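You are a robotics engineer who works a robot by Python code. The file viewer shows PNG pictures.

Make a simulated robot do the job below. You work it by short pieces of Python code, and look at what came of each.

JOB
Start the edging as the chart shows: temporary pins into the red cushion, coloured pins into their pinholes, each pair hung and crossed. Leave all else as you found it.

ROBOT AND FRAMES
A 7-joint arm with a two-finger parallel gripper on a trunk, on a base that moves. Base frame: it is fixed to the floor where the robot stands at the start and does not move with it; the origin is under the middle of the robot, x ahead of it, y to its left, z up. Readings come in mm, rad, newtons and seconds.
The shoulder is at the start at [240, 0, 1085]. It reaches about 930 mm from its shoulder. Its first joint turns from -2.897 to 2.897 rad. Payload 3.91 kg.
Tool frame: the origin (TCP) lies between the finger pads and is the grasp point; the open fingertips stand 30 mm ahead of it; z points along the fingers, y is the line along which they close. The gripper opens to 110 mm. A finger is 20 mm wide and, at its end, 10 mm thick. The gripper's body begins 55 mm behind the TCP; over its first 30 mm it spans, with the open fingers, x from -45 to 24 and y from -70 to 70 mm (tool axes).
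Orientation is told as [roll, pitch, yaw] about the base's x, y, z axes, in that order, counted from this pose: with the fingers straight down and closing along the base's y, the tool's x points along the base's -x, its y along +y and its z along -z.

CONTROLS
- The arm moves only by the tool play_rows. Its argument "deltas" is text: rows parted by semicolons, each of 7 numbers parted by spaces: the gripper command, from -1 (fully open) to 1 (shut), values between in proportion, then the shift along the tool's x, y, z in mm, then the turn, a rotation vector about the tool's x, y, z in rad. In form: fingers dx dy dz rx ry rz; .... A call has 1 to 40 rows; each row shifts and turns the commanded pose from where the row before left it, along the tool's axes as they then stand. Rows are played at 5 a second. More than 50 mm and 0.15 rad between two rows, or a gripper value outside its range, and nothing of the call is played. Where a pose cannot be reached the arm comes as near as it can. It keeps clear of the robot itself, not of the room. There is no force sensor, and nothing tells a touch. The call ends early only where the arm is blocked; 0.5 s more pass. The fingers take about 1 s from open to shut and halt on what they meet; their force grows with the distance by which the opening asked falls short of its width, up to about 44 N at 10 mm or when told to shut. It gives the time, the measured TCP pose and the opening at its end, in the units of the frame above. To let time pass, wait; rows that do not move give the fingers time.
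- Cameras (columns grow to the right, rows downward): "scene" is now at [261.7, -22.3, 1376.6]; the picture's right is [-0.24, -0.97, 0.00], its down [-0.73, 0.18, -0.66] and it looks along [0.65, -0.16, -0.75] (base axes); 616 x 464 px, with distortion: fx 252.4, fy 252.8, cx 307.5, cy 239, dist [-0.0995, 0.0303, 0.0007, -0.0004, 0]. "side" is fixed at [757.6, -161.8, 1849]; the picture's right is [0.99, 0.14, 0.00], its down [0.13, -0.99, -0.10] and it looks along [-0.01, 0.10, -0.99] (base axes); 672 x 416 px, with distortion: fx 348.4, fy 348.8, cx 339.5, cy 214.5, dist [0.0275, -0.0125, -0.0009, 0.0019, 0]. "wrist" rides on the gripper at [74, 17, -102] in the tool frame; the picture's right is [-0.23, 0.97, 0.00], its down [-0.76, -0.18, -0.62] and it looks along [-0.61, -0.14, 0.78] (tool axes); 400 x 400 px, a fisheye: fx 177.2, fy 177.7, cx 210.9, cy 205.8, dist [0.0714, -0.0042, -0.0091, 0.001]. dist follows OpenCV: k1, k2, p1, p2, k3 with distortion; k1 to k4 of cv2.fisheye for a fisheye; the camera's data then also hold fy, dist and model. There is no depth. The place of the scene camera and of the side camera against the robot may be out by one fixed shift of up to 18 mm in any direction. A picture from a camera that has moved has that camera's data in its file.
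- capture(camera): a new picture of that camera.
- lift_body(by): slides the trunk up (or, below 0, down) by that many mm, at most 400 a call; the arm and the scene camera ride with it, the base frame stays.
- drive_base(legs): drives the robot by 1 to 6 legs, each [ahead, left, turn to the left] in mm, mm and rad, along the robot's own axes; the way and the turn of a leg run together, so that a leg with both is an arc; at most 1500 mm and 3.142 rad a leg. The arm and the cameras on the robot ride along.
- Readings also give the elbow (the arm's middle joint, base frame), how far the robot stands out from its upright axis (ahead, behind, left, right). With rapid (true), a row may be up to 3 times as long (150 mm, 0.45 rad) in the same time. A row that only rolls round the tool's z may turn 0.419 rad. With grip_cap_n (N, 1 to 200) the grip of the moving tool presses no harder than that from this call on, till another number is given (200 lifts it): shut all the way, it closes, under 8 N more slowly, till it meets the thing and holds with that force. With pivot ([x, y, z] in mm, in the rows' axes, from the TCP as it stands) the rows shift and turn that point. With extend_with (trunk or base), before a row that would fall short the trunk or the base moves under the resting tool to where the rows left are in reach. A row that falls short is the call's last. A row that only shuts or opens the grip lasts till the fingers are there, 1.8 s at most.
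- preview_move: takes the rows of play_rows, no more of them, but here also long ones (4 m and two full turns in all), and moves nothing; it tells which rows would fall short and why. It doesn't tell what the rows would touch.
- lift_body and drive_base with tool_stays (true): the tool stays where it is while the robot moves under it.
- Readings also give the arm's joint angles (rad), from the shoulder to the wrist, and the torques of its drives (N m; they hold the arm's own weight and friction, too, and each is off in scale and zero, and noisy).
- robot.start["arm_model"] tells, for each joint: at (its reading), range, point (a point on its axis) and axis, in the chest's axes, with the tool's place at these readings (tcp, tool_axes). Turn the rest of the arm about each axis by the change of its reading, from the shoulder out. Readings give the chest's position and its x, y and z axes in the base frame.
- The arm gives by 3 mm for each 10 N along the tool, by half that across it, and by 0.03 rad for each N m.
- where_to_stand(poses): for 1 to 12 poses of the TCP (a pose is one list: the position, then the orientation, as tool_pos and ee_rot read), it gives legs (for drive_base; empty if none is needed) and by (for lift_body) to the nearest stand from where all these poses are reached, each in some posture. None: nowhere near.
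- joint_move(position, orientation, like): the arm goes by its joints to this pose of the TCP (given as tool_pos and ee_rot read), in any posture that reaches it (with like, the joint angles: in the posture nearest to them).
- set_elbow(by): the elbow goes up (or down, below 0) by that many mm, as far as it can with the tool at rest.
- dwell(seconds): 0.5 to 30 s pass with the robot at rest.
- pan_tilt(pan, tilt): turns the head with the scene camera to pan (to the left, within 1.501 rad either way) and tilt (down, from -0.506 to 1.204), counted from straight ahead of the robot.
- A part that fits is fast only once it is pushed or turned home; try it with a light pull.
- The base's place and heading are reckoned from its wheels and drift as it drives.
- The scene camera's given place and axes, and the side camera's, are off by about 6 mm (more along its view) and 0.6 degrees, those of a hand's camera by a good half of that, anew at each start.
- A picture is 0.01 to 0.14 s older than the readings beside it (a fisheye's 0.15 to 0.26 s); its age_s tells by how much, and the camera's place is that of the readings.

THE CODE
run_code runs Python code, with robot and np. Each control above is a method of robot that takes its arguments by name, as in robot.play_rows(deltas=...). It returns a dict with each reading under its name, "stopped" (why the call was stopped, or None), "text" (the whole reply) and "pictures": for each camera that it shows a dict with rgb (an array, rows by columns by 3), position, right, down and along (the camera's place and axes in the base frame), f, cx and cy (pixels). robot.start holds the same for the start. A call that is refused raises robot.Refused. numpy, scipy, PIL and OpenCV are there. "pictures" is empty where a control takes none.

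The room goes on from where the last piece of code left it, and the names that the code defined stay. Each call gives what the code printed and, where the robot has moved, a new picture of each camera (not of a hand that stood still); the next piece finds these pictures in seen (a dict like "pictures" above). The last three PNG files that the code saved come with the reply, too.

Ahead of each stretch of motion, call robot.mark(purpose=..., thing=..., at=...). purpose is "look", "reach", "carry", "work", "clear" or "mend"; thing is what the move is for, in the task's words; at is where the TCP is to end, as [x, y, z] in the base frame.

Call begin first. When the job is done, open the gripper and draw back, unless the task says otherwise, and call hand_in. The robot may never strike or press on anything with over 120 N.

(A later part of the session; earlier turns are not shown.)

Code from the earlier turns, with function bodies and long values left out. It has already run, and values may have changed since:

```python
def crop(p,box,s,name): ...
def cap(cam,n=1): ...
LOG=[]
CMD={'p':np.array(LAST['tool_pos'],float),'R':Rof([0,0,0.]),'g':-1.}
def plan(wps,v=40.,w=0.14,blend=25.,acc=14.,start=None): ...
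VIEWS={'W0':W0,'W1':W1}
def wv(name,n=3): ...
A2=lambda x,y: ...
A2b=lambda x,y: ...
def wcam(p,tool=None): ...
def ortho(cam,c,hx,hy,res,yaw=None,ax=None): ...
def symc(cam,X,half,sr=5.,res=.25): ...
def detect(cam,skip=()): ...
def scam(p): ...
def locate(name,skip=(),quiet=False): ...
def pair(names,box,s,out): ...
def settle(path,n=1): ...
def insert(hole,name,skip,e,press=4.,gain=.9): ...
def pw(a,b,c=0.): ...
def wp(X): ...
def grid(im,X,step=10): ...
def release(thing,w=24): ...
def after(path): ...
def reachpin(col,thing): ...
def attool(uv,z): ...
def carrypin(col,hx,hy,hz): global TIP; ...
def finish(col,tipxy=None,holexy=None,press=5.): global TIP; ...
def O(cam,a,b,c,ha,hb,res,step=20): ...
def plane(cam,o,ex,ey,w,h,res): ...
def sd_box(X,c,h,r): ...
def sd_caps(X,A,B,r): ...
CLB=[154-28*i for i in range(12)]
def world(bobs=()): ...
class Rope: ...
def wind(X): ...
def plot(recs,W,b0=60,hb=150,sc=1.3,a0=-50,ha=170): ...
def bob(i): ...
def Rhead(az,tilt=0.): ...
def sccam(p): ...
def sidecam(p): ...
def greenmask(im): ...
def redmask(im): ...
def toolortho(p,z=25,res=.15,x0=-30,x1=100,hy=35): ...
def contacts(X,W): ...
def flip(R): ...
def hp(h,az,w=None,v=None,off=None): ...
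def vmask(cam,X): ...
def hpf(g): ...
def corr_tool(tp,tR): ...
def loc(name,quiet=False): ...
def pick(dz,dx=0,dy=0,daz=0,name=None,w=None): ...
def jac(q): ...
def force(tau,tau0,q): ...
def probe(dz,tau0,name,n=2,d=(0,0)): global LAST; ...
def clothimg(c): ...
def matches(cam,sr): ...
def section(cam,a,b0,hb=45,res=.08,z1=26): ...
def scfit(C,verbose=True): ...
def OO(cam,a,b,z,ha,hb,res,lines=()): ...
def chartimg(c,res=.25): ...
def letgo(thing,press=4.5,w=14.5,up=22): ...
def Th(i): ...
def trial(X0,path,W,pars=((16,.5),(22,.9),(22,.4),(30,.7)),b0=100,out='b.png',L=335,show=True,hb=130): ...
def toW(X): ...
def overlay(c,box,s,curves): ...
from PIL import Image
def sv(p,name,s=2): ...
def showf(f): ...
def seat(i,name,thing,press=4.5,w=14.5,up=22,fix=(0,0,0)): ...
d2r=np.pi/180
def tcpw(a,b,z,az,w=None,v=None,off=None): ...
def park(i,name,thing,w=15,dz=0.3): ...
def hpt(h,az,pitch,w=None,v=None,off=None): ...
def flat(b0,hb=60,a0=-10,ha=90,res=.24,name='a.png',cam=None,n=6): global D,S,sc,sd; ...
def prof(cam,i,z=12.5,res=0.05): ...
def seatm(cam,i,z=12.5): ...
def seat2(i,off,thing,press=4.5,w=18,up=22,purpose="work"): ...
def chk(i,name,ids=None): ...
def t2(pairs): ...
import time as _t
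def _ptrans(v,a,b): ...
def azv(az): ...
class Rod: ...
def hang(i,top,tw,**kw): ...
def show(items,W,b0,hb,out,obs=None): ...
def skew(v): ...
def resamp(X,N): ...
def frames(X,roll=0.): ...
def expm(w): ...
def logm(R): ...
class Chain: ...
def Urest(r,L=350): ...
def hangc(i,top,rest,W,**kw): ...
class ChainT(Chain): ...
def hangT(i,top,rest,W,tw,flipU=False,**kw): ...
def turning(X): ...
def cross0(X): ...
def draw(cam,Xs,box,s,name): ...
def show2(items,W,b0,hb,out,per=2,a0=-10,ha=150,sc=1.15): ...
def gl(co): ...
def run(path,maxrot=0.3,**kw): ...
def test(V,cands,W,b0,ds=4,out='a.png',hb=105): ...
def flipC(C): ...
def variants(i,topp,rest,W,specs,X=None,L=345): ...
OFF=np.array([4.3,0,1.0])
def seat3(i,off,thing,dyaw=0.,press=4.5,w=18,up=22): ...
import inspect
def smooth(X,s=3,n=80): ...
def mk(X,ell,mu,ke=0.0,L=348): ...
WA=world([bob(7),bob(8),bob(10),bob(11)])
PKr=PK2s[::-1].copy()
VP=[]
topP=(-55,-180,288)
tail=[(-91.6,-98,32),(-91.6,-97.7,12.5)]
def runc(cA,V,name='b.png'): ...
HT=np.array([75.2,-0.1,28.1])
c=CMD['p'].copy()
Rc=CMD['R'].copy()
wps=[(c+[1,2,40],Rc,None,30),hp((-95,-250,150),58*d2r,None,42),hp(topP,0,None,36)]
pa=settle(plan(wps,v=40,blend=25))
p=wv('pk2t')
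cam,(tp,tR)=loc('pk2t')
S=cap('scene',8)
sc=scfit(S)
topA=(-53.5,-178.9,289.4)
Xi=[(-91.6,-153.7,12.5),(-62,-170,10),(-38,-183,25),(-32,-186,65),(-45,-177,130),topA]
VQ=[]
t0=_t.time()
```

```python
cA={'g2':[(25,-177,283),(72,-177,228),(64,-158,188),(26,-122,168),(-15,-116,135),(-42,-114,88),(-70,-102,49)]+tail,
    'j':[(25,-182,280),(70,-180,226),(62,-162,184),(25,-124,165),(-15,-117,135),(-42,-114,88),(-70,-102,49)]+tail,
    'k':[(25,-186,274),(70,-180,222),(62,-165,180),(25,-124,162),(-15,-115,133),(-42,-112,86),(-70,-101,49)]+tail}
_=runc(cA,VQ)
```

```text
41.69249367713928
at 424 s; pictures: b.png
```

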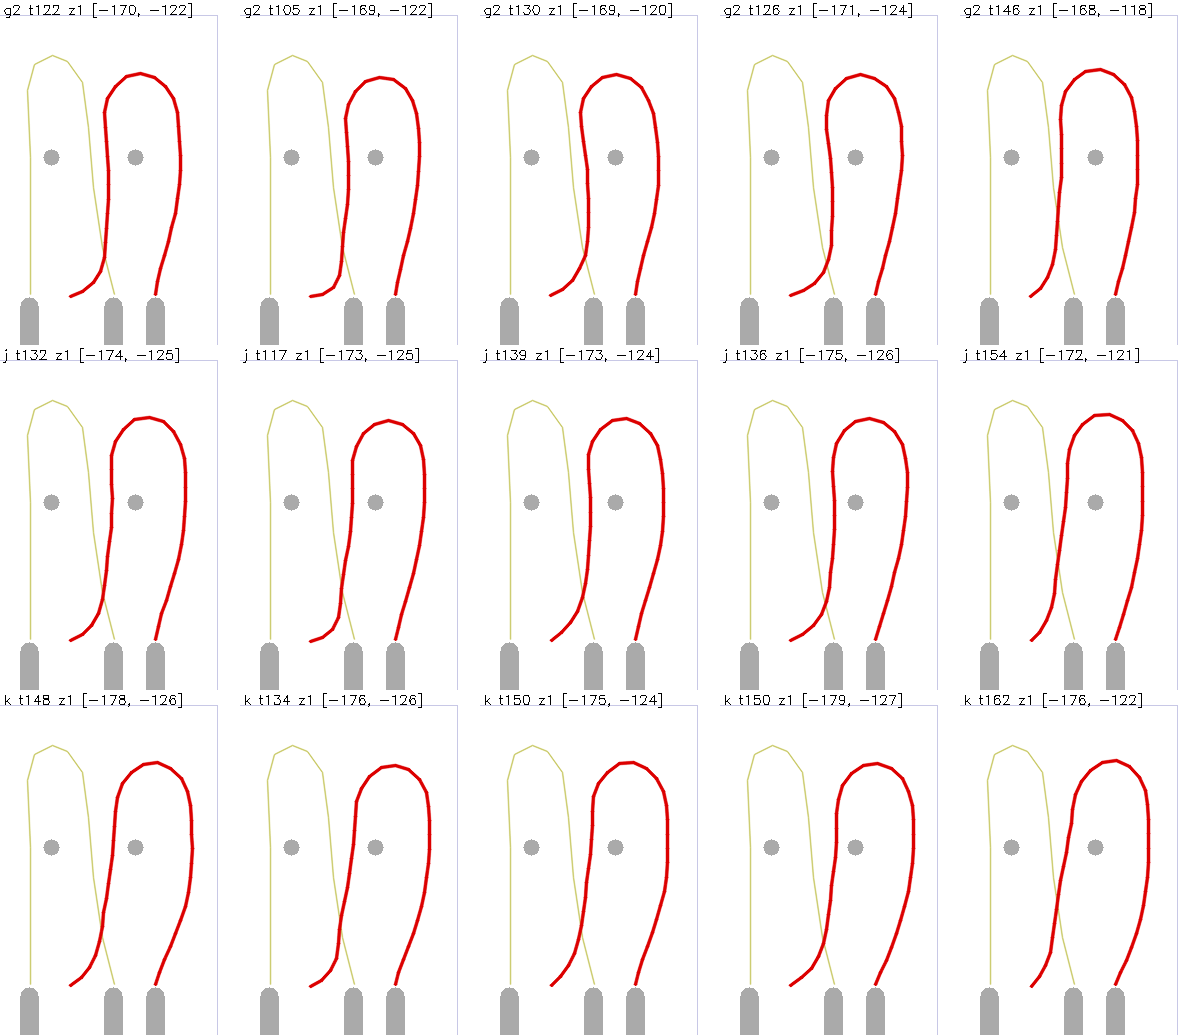

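```python
sw=[(24,-182,279),(69,-180,225),(61,-162,183),(24,-124,164),(-16,-117,134)]
wps=[hp(h,0,None,v) for h,v in zip(sw,(14,11,9,9,9))]
pa=settle(plan(wps,v=10,blend=14,acc=5)); print(len(pa), max(q[0][0] for q in pa), max(np.linalg.norm(wp(q[0]+q[1]@HT+OFF)-Th(11)) for q in pa))
run(pa)
p=wv('pk2m'); cam,(tp,tR)=loc('pk2m'); print(wp(tp+tR@HT)); crop(p,(100,0,300,150),6,'b.png')
flat(-135,hb=65,a0=-10,ha=100,res=.3,cam=cam)
```

```text
32 824.4182901060593 289.3556110519436
t 430.1 rows 32 cmd [743.81 -40.86 995.15] err [-2.21  3.16  1.55] rot err(mrad) [-5.    0.2   0.51] grip 7.8 q [1.1, 1.89, -1.403, 2.155, -1.218, 1.532, 1.112] tau [-0.42, 10.81, 8.19, -3.17, -0.08, -0.01, -0.05] stop None
pk2m n 6 corr [-0.08 -0.54 -0.38 -0.02 -0.04  0.01] rms 0.05 tcp(pillow) [ -91.39 -116.46  162.28] rot-cmd [-5.01  0.16  0.52] act-cmd [4.13 0.65 1.18]
[ -16.19 -116.46  134.18]
at 430 s; pictures: scene, wrist, side, b.png, a.png
```

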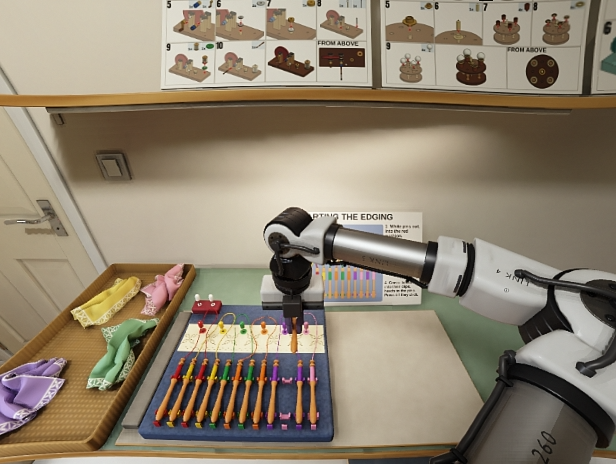

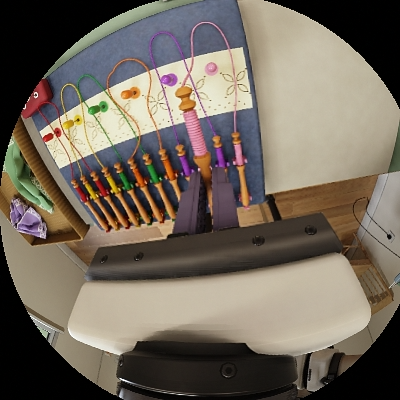

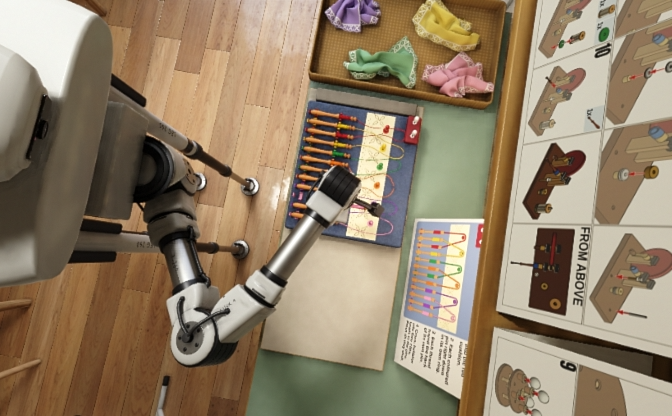

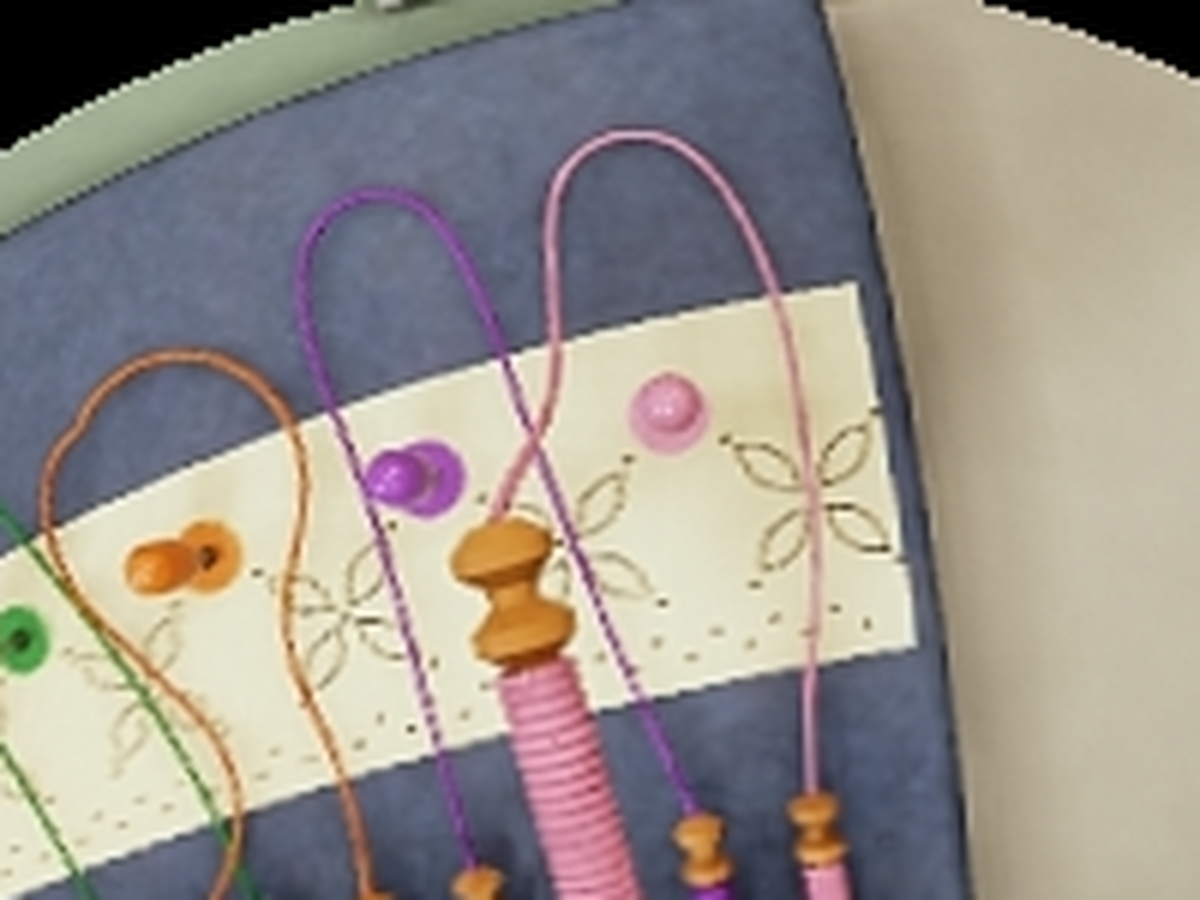

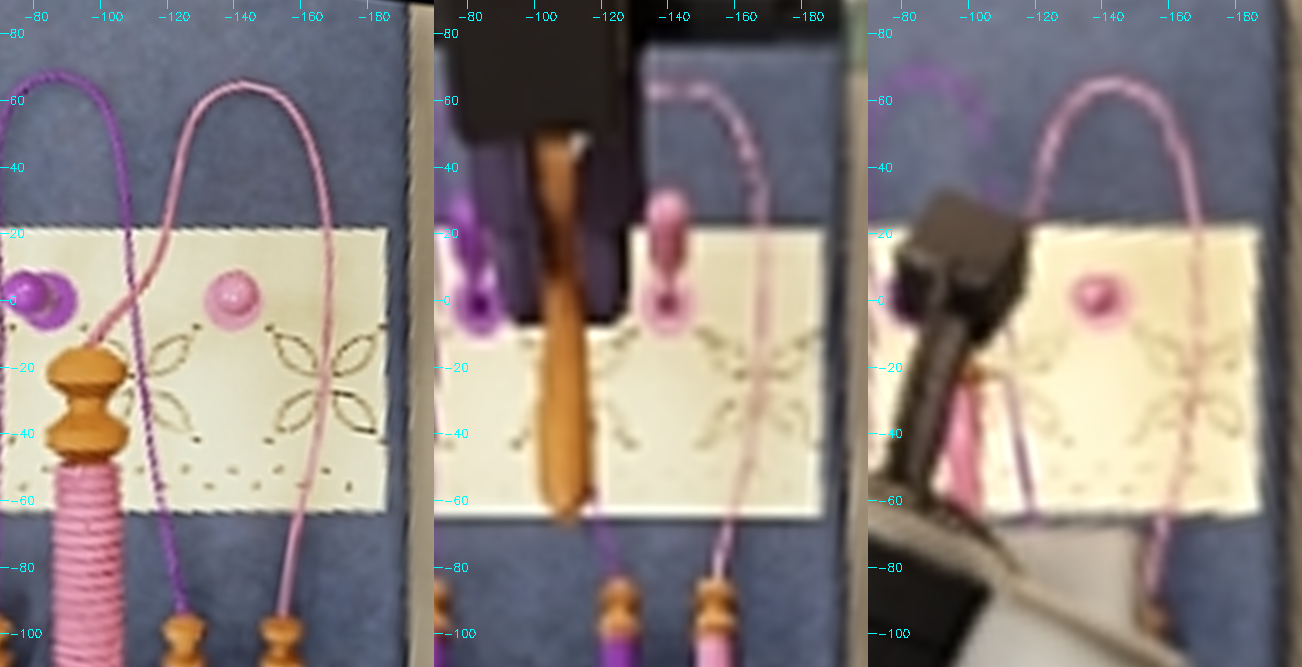

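```python
of=np.array([4.8,-.2,1.6])
wps=[hp((-42,-116,88),0,None,10),hp((-70,-103.5,49),0,None,10,off=of),hp(Th(9)+[0,0,20],0,None,9,off=of)]
pa=settle(plan(wps,v=10,blend=12,acc=6)); print(len(pa))
run(pa)
p=wv('pk2c'); cam,(tp,tR)=loc('pk2c'); print('head',wp(tp+tR@HT),'target',Th(9))
Image.fromarray(toolortho(p,24.5,.14)).save('c.png'); crop(p,(0,0,400,400),2.5,'b.png')
flat(-125,hb=65,a0=-15,ha=100,res=.3,cam=cam)
```

```text
16
t 433.4 rows 16 cmd [668.52 -18.42 893.05] err [-3.32  1.02  1.95] rot err(mrad) [-5.07 -1.8   0.51] grip 7.8 q [1.108, 1.799, -1.604, 2.443, -1.45, 1.379, 1.354] tau [0.33, 9.9, 7.24, -1.43, -0.06, -0.04, -0.05] stop None
pk2c n 5 corr [ 1.7   0.65  0.58  1.11 -0.11  0.3 ] rms 0.1 tcp(pillow) [-166.79  -97.91   61.54] rot-cmd [-3.97 -1.92  0.8 ] act-cmd [ 4.8  -0.31  2.54]
head [-91.54 -97.85  33.6 ] target [-91.6 -97.7  12.5]
at 433 s; pictures: scene, wrist, side, c.png, b.png, a.png
```

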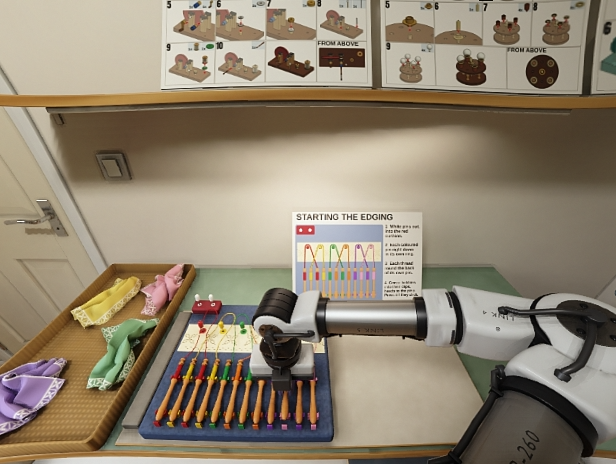

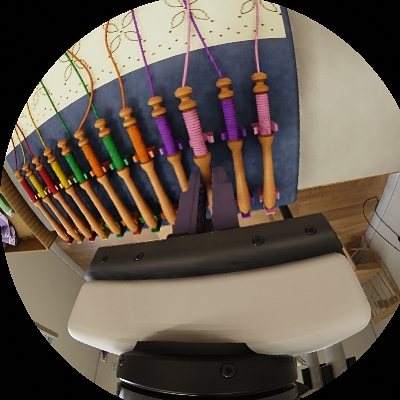

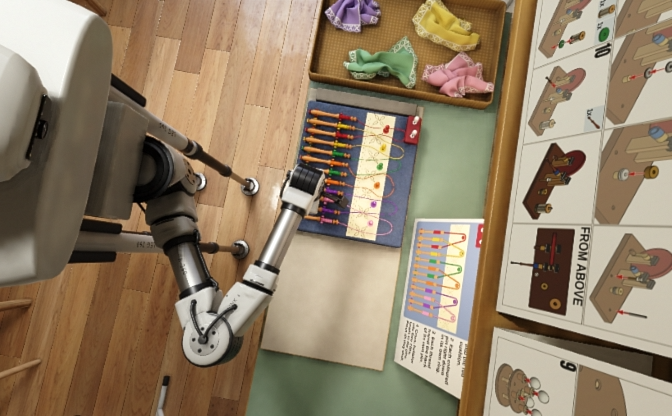

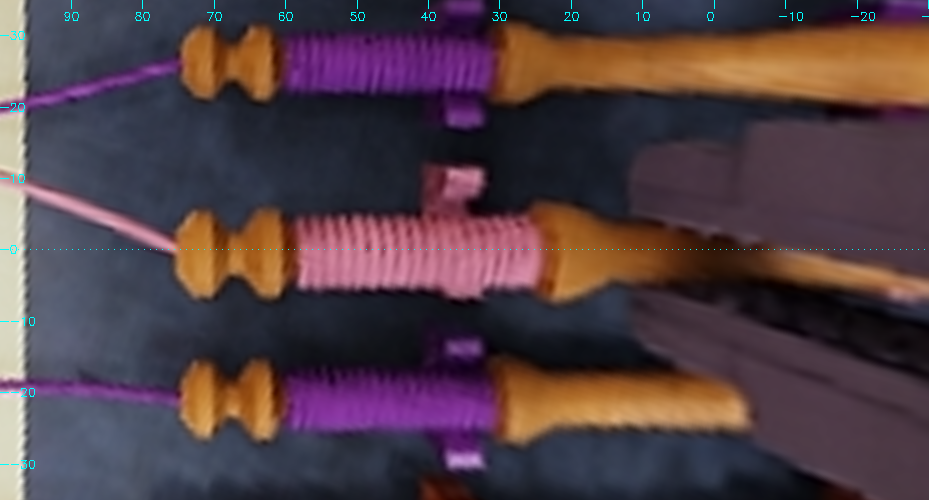

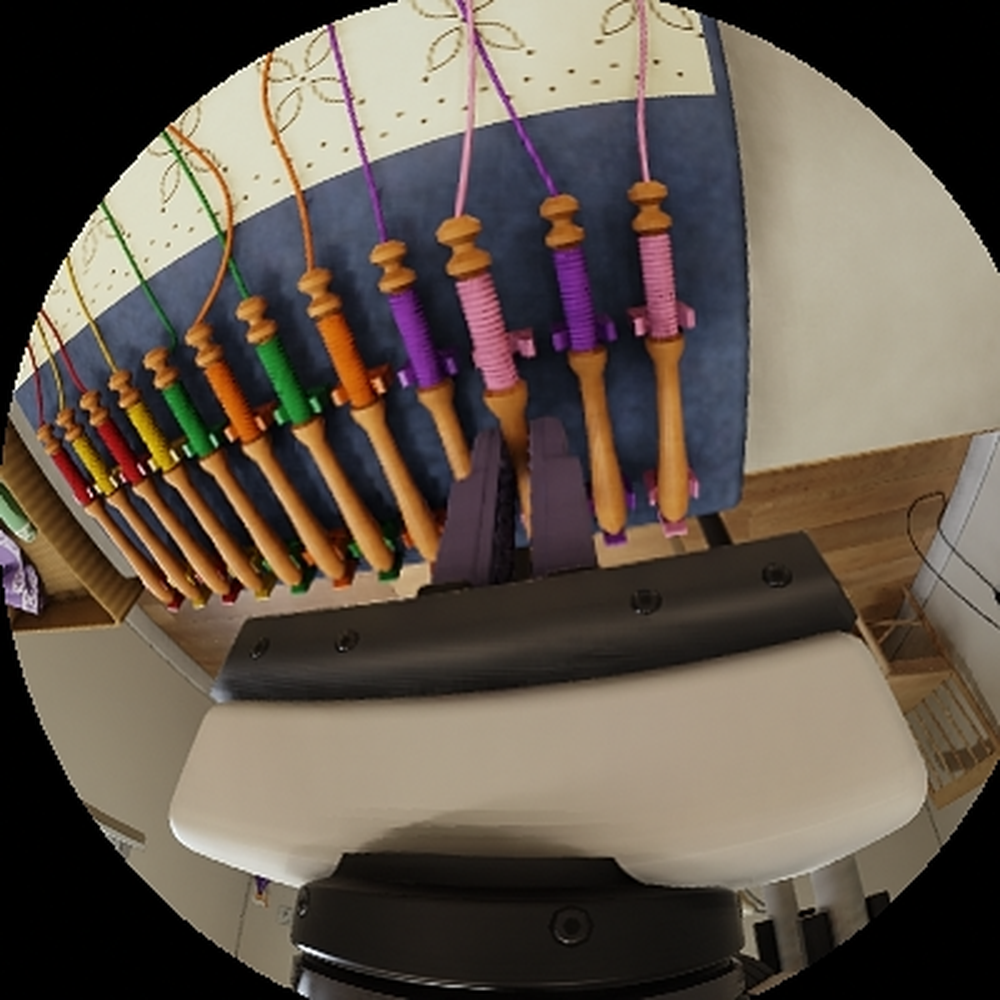

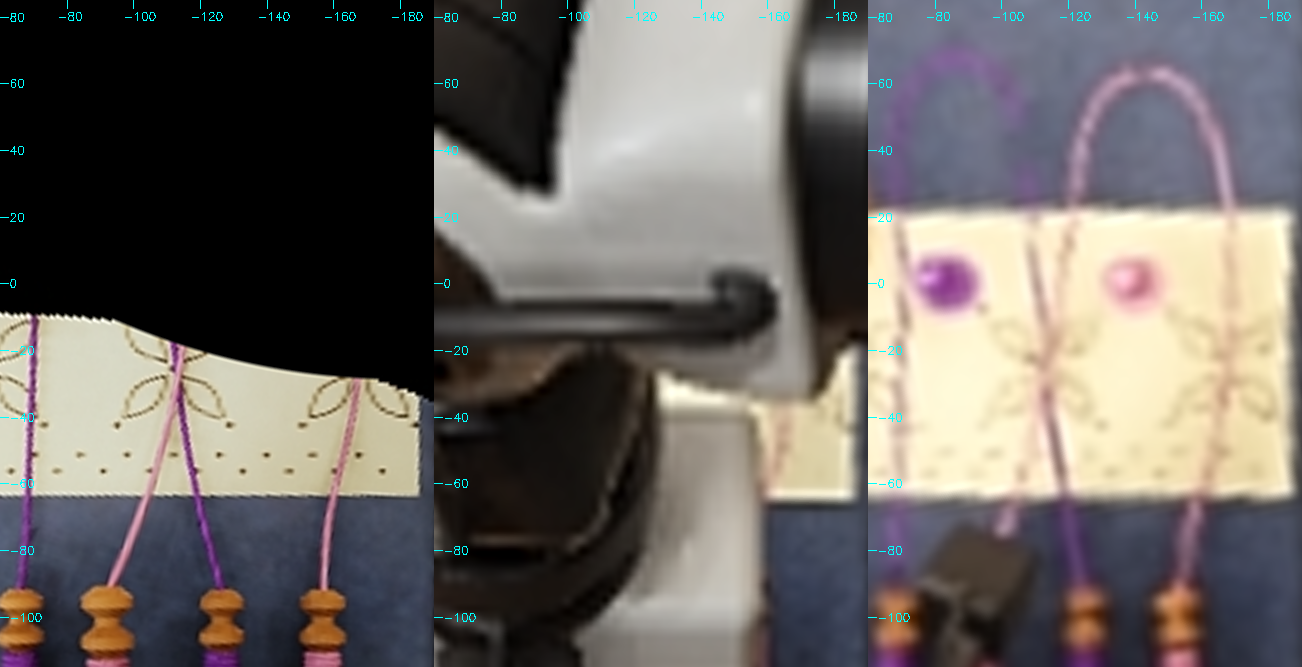

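```python
HT=np.array([75.3,-0.5,28.1])
seat2(9,(4.8,-0.45,2.3),"second pink bobbin")
cam=chk(9,'pk2s',[7,8,9,10,11])
crop(VIEWS['pk2s'],(0,0,400,400),2.5,'b.png')
```

```text
shift [ -0.12  -0.15 -20.7 ]
t 434.7 rows 5 cmd [668.41 -18.56 867.85] err [-2.71  0.76  7.45] rot err(mrad) [-5.    0.19  2.51] grip 7.8 q [1.093, 1.777, -1.67, 2.44, -1.515, 1.354, 1.367] tau [-1.12, 8.21, 2.03, -0.71, -0.16, -0.44, -0.03] stop None
t 436.2 rows 5 cmd [668.41 -18.56 894.35] err [-3.11  1.56  1.55] rot err(mrad) [-6.12 -2.74 -8.5 ] grip 17.5 q [1.108, 1.803, -1.604, 2.443, -1.447, 1.377, 1.363] tau [0.32, 10.65, 7.54, -1.42, 0.0, 0.05, -0.06] stop None
pk2s n 5 corr [ 0.77  0.98 -0.15  1.09  0.11  0.33] rms 0.08 tcp(pillow) [-167.66  -97.24   61.71] rot-cmd [-5.03 -2.63 -8.17] act-cmd [4.08 0.54 1.41]
7 {'groove': -100.12, 'head_b': 0.03, 'body_b': 0.01}
8 {'groove': -100.22, 'head_b': 0.22, 'body_b': 0.18}
9 {'groove': -100.14, 'head_b': 0.89, 'body_b': 0.67}
10 {'groove': -100.15, 'head_b': 0.42, 'body_b': 0.46}
11 {'groove': -100.33, 'head_b': 0.43, 'body_b': 0.61}
at 436 s; pictures: scene, wrist, side, a.png, b.png
```

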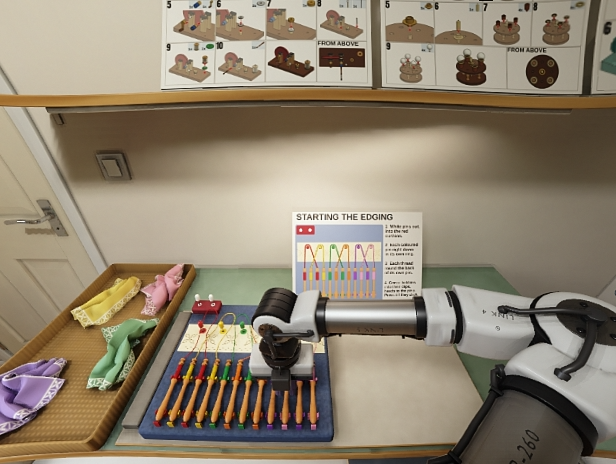

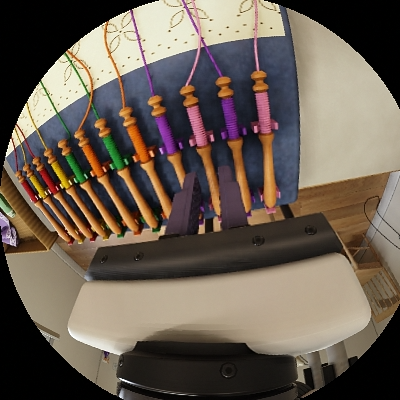

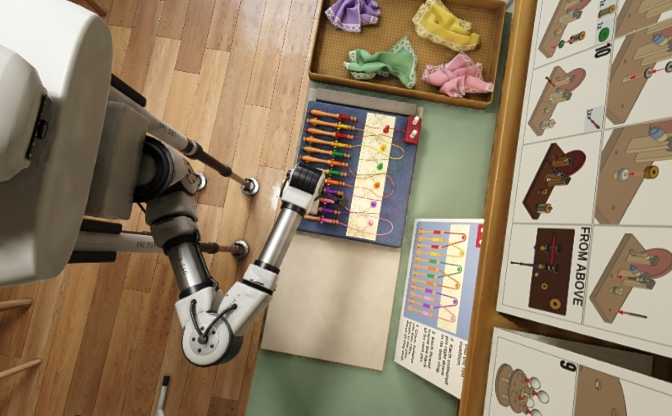

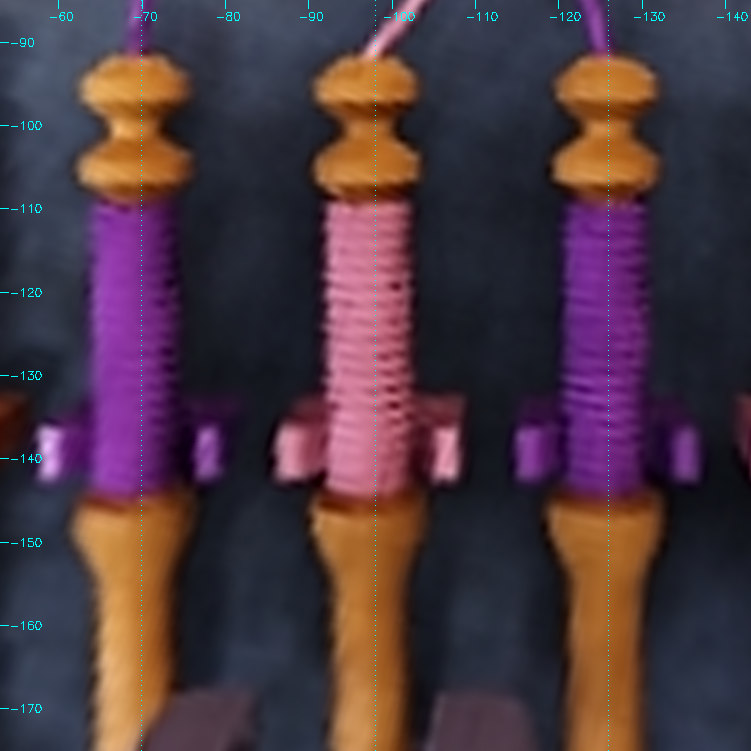

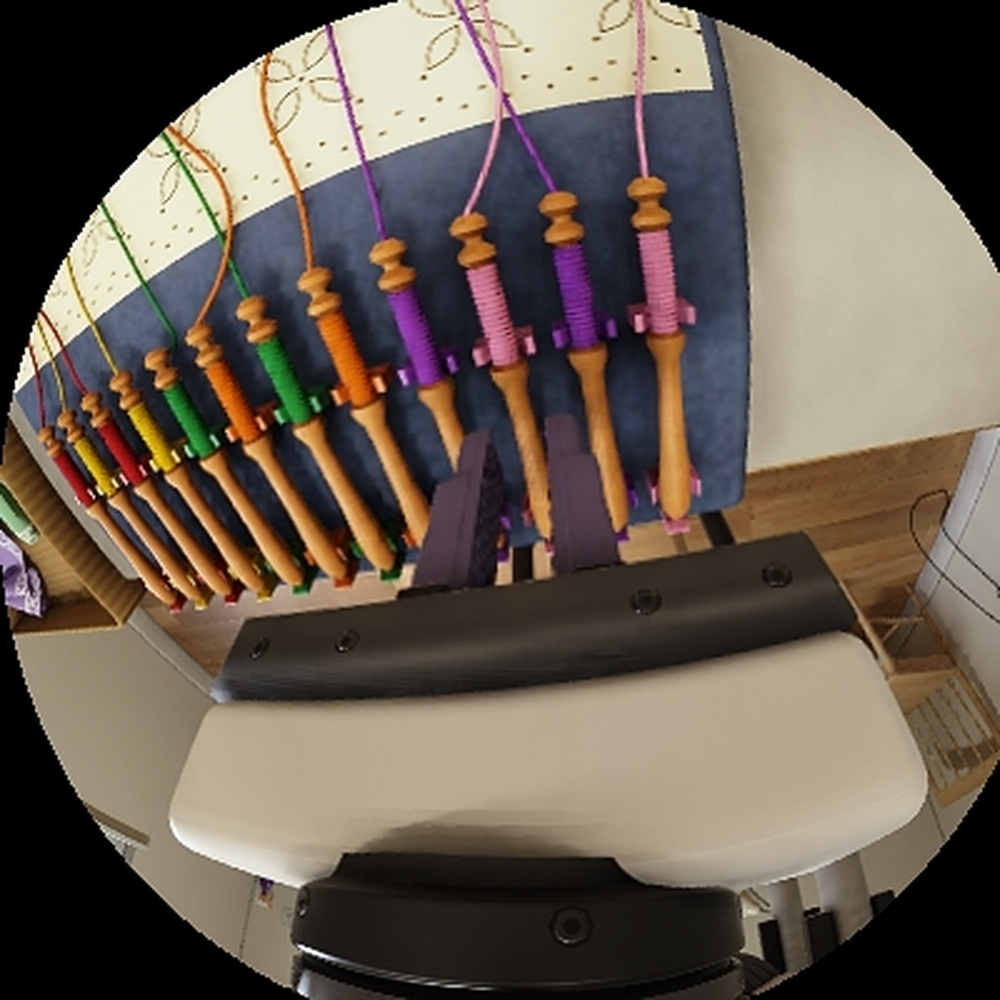

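```python
for k,(c_,r_) in enumerate(LOG):
    h=wp(c_['p'])
    if abs(h[0]+172)<8 and h[2]<40 and c_['g']>0.99:
        e=np.array(r_['tool_pos'])-c_['p']; c0,r0=LOG[k-1]; e0=np.array(r0['tool_pos'])-c0['p']
        print(r_['time'],'clip',round((154-h[1])/28,1),'cmd',np.round(h,1),'err',np.round(e,1),'prev err',np.round(e0,1),'dtau',np.round(np.array(r_['joint torques'])-np.array(r0['joint torques']),1)[:6])
print(list(VIEWS.keys()))
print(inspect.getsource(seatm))
```

```text
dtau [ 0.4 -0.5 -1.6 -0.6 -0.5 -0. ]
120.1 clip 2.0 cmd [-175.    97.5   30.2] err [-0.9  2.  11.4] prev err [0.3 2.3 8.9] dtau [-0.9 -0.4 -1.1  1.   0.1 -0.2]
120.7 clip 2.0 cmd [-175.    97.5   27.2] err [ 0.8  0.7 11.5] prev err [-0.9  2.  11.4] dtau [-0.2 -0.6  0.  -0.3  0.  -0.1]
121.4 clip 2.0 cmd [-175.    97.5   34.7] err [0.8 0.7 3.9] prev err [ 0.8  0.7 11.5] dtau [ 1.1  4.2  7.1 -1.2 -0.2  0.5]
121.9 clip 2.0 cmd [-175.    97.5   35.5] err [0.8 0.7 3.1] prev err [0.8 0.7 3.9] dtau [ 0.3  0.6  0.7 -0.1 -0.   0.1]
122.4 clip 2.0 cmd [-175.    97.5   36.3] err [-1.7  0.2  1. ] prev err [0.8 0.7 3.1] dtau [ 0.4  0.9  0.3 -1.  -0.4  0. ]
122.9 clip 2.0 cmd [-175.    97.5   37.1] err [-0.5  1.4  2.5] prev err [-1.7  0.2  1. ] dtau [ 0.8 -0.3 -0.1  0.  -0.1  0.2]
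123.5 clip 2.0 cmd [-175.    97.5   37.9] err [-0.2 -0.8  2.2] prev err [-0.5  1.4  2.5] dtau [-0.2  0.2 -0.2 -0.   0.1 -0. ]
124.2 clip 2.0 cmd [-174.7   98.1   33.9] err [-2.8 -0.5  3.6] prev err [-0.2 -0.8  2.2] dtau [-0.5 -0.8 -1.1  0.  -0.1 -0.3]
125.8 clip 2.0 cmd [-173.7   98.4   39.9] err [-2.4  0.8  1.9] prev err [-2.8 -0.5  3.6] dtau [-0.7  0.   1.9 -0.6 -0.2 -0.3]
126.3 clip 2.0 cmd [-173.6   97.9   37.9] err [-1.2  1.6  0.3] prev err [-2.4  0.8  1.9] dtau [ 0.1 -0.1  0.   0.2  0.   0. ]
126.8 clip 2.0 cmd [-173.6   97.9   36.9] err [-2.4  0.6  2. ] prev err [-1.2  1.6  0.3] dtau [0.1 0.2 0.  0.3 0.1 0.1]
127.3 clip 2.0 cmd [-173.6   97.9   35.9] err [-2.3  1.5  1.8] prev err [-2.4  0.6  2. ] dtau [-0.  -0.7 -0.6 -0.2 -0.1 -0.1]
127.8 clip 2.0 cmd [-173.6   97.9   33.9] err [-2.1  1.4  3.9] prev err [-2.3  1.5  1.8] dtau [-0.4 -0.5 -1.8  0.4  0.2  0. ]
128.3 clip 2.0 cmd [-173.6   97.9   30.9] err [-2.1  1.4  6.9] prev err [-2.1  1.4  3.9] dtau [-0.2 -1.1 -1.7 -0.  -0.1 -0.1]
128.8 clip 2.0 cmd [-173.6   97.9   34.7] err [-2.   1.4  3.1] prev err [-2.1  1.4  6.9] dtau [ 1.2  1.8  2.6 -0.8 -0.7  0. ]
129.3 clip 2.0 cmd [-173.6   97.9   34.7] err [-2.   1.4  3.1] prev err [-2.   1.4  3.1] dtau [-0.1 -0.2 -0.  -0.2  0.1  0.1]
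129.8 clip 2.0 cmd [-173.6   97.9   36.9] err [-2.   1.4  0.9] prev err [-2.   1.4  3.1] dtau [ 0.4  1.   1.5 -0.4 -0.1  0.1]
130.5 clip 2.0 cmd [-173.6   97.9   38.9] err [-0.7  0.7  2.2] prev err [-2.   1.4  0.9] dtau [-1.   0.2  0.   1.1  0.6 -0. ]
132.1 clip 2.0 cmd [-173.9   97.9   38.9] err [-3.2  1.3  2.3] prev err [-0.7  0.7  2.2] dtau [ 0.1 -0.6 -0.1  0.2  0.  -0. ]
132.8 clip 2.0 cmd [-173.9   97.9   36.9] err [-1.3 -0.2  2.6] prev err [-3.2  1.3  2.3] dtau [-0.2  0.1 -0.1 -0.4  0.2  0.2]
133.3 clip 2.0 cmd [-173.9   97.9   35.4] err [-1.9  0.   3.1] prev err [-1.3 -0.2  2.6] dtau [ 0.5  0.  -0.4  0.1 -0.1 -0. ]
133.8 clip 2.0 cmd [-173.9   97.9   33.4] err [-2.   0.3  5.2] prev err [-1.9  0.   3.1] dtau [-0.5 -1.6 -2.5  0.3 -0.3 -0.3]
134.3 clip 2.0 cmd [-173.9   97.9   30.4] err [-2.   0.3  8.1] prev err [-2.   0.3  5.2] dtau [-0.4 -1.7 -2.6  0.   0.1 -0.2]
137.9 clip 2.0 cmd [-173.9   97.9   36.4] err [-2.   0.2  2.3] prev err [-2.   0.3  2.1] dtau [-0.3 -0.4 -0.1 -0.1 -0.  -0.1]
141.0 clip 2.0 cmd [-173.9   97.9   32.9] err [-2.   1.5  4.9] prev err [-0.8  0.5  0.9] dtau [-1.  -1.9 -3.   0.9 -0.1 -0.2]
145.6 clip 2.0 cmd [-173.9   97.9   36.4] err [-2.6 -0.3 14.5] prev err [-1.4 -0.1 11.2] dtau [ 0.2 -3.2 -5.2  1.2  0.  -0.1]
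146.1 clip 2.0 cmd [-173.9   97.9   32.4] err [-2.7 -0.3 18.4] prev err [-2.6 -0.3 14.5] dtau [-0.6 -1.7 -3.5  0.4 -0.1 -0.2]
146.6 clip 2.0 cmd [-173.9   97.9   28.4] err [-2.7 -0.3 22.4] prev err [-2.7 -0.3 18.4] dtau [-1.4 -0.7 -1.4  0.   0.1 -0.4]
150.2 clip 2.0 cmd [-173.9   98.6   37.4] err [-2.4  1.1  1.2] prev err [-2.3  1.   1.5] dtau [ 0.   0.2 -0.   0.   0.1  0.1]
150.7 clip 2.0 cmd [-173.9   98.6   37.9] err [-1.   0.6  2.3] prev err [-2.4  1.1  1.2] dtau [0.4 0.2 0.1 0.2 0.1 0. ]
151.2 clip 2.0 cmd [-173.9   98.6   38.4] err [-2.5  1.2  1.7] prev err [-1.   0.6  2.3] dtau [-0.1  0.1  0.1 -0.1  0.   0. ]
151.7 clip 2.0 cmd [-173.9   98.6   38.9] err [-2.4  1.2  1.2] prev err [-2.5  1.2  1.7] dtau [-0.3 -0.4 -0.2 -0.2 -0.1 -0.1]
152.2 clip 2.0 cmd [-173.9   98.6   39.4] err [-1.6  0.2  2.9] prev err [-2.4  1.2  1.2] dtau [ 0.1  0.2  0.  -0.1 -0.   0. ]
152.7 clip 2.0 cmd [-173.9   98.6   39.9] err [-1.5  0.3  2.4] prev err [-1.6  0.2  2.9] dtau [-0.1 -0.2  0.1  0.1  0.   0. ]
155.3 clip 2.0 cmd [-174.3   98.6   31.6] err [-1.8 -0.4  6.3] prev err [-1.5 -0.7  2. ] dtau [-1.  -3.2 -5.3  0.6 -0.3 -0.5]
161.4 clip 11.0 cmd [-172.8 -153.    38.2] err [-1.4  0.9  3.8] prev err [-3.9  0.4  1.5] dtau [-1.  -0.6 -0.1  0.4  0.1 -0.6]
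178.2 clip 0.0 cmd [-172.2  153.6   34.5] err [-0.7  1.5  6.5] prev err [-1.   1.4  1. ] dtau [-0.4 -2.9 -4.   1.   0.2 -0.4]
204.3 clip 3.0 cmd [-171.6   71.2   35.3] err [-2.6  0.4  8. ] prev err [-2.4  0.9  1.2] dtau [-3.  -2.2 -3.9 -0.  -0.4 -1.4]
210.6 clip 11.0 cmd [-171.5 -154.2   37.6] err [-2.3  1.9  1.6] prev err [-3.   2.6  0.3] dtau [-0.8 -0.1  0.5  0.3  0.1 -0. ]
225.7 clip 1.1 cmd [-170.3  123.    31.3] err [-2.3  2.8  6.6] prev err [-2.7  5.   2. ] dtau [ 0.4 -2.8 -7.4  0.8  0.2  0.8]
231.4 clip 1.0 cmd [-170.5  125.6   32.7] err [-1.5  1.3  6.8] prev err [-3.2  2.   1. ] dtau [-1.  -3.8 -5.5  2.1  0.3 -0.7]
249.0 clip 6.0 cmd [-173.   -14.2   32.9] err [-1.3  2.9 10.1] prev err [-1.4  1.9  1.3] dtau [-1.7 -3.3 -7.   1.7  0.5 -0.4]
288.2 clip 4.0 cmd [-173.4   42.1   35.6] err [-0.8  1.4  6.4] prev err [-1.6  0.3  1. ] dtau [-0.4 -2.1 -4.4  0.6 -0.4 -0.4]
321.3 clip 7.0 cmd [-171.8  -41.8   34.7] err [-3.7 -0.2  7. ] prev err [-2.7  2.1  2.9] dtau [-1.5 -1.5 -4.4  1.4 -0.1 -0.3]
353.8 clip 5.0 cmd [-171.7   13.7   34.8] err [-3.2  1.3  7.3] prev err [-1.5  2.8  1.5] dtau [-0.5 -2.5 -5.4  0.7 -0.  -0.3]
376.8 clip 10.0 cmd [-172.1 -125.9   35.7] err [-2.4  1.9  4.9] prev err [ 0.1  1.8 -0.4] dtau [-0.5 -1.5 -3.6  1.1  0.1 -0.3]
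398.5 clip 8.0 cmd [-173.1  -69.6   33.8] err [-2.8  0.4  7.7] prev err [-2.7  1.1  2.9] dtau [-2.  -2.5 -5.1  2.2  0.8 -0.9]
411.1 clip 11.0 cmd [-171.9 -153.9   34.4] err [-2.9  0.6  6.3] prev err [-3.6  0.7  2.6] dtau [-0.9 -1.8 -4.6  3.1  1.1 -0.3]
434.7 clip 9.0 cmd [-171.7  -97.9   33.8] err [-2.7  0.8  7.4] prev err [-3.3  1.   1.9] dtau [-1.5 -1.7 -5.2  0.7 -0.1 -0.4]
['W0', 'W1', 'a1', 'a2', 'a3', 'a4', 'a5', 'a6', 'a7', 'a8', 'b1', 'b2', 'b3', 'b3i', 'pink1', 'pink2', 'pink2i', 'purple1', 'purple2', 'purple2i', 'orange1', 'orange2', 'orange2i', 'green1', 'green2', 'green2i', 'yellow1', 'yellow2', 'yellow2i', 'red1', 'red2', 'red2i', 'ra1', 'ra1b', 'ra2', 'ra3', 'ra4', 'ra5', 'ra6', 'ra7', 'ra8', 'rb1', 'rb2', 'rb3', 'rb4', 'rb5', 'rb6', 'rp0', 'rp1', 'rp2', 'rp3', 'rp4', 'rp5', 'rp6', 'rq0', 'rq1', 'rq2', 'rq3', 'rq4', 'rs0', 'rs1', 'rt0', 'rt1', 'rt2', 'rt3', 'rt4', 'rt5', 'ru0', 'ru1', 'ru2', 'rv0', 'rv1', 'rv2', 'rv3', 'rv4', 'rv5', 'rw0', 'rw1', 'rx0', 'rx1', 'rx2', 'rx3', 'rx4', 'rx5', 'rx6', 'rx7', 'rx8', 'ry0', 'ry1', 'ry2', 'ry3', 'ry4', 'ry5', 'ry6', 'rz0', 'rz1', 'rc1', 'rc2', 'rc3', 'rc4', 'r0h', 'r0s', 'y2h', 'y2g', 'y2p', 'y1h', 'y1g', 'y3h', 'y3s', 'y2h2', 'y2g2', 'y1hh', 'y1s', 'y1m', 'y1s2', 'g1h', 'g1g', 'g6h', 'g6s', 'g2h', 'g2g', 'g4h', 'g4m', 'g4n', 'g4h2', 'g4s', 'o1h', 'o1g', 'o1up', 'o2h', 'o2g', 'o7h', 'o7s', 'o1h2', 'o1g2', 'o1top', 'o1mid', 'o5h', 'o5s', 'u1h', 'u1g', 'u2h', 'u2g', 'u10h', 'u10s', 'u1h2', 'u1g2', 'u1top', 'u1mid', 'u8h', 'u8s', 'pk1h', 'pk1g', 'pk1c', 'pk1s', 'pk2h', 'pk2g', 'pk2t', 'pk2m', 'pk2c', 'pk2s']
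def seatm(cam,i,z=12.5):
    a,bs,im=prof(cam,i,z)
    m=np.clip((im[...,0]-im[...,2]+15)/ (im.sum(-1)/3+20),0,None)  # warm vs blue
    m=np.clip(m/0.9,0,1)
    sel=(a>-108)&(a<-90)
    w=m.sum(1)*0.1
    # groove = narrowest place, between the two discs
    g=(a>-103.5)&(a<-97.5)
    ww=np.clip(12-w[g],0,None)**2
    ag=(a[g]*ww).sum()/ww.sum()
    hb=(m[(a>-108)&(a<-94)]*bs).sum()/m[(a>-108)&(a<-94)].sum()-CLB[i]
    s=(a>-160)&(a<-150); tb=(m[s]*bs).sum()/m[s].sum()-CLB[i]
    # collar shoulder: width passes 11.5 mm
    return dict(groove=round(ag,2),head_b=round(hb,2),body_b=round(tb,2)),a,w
at 436 s; pictures: none, as the robot has not moved
```

```python
for nm,ids in (('g4s',[3,4,6]),('o7s',[6,7]),('o5s',[4,5,6,7]),('u10s',[10]),('u8s',[6,7,8,10]),('pk1c',[8,10]),('pk1s',[8,10,11]),('pk2c',[7,8,10,11]),('pk2s',[7,8,9,10,11])):
    cam_=VIEWS[nm].get('cam') or loc(nm,True)[0]
    print(nm,[(j,)+tuple(float(v) for v in seatm(cam_,j)[0].values()) for j in ids])
ims=[]
for nm,i in (('o5s',5),('u8s',8),('pk1s',11),('pk2s',9)):
    ims.append(np.asarray(OO(VIEWS[nm]['cam'],-125,CLB[i],12,40,16,.1,[CLB[i]])))
Image.fromarray(np.hstack(ims)).save('a.png')
```

```text
g4s [(3, -99.94, -0.29, -0.32), (4, -99.91, 0.58, 0.8), (6, -100.04, 0.54, 0.29)]
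o7s [(6, -100.03, 0.19, -0.01), (7, -100.06, 0.07, 0.5)]
o5s [(4, -99.78, -0.18, -0.19), (5, -99.97, 0.43, 0.77), (6, -99.92, 0.63, 0.69), (7, -100.03, 0.64, 0.44)]
u10s [(10, -99.93, 0.26, 0.29)]
u8s [(6, -100.03, 0.11, -0.16), (7, -99.86, 0.11, -0.14), (8, -99.99, 0.64, 0.66), (10, -100.1, 0.63, 0.59)]
pk1c [(8, -99.92, 0.27, 0.26), (10, -100.04, -0.29, -0.34)]
pk1s [(8, -99.99, 0.46, 0.49), (10, -100.12, -0.08, 0.2), (11, -100.13, 0.54, 0.88)]
pk2c [(7, -100.18, 0.01, -0.14), (8, -100.25, 0.17, -0.21), (10, -100.16, 0.4, 0.6), (11, -100.17, 0.37, 0.47)]
pk2s [(7, -100.12, 0.03, 0.01), (8, -100.22, 0.22, 0.18), (9, -100.14, 0.89, 0.67), (10, -100.15, 0.42, 0.46), (11, -100.33, 0.43, 0.61)]
at 436 s; pictures: a.png
```

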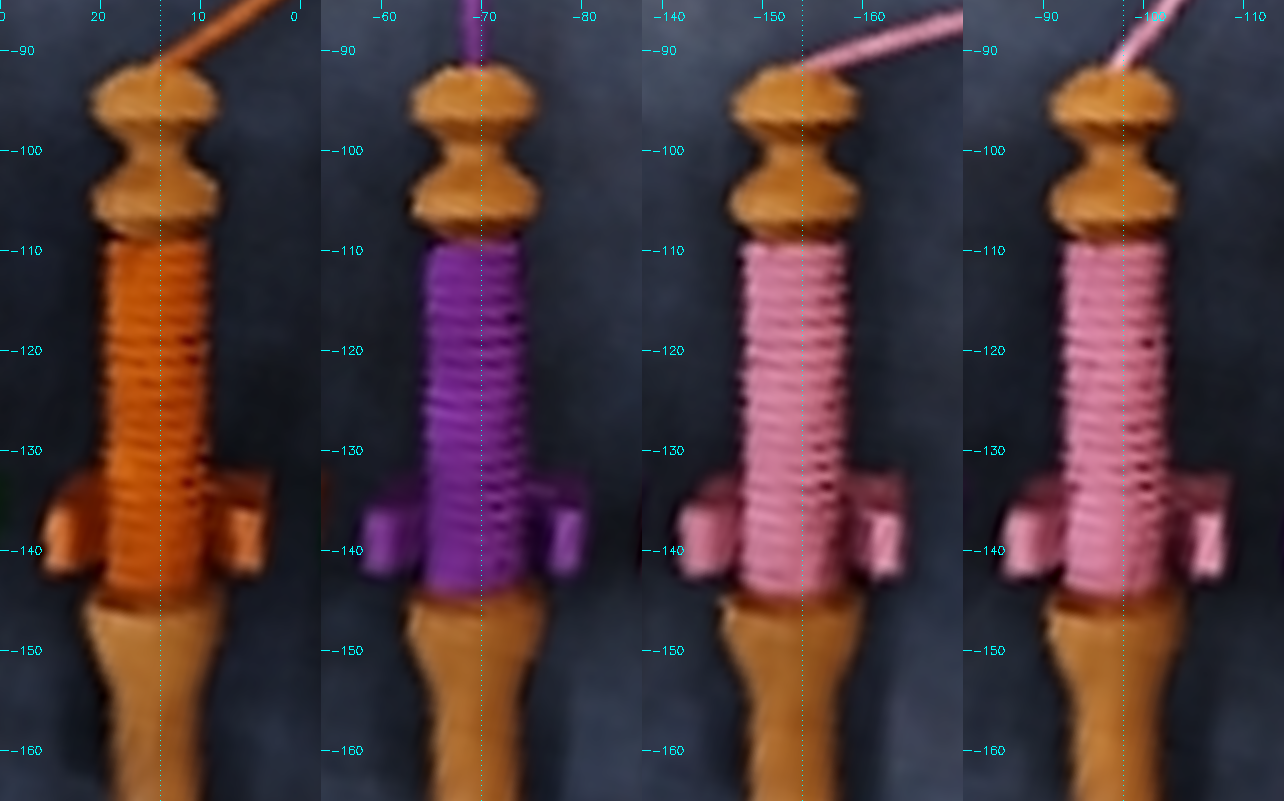

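```python
wps=[tcpw(-168,-97,105,0,24,30),tcpw(-180,-85,215,0,110,30)]
pa=settle(plan(wps,v=30,blend=20),2); print(len(pa),[round(q[2],2) for q in pa])
robot.mark(purpose="clear",thing="hand clear of the finished pillow",at=list(pw(-180,-85,215)))
run(pa)
p=wv('fin',6); cam,(tp,tR)=loc('fin')
Image.fromarray(np.asarray(O(cam,-70,0,1.2,175,200,.3))).save('a.png')
S=cap('scene',8); D=cap('side',8); sc=scfit(S); sd=sidecam(D)
Image.fromarray(np.asarray(O(sd,-70,0,1.2,175,200,.35))).save('b.png')
Image.fromarray(np.asarray(O(sc,-70,0,1.2,175,200,.35))).save('c.png')
```

```text
10 [np.float64(0.66), np.float64(0.61), np.float64(0.47), np.float64(0.09), np.float64(-0.3), np.float64(-0.67), np.float64(-0.92), np.float64(-1.0), np.float64(-1.0), np.float64(-1.0)]
t 438.3 rows 10 cmd [ 656.33   -5.31 1048.05] err [-1.23  1.61  1.35] rot err(mrad) [-4.04 -0.83 -6.49] grip 110.1 q [1.115, 1.897, -1.14, 2.334, -1.042, 1.639, 1.347] tau [-0.11, 9.65, 6.68, -4.02, -0.06, -0.08, -0.04] stop None
fin n 7 corr [-0.92  1.14  0.4  -0.43 -0.01  1.33] rms 0.08 tcp(pillow) [-180.06  -84.24  215.76] rot-cmd [-4.47 -0.84 -5.16] act-cmd [4.27 0.76 1.76]
at 438 s; pictures: scene, wrist, side, a.png, b.png, c.png
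```

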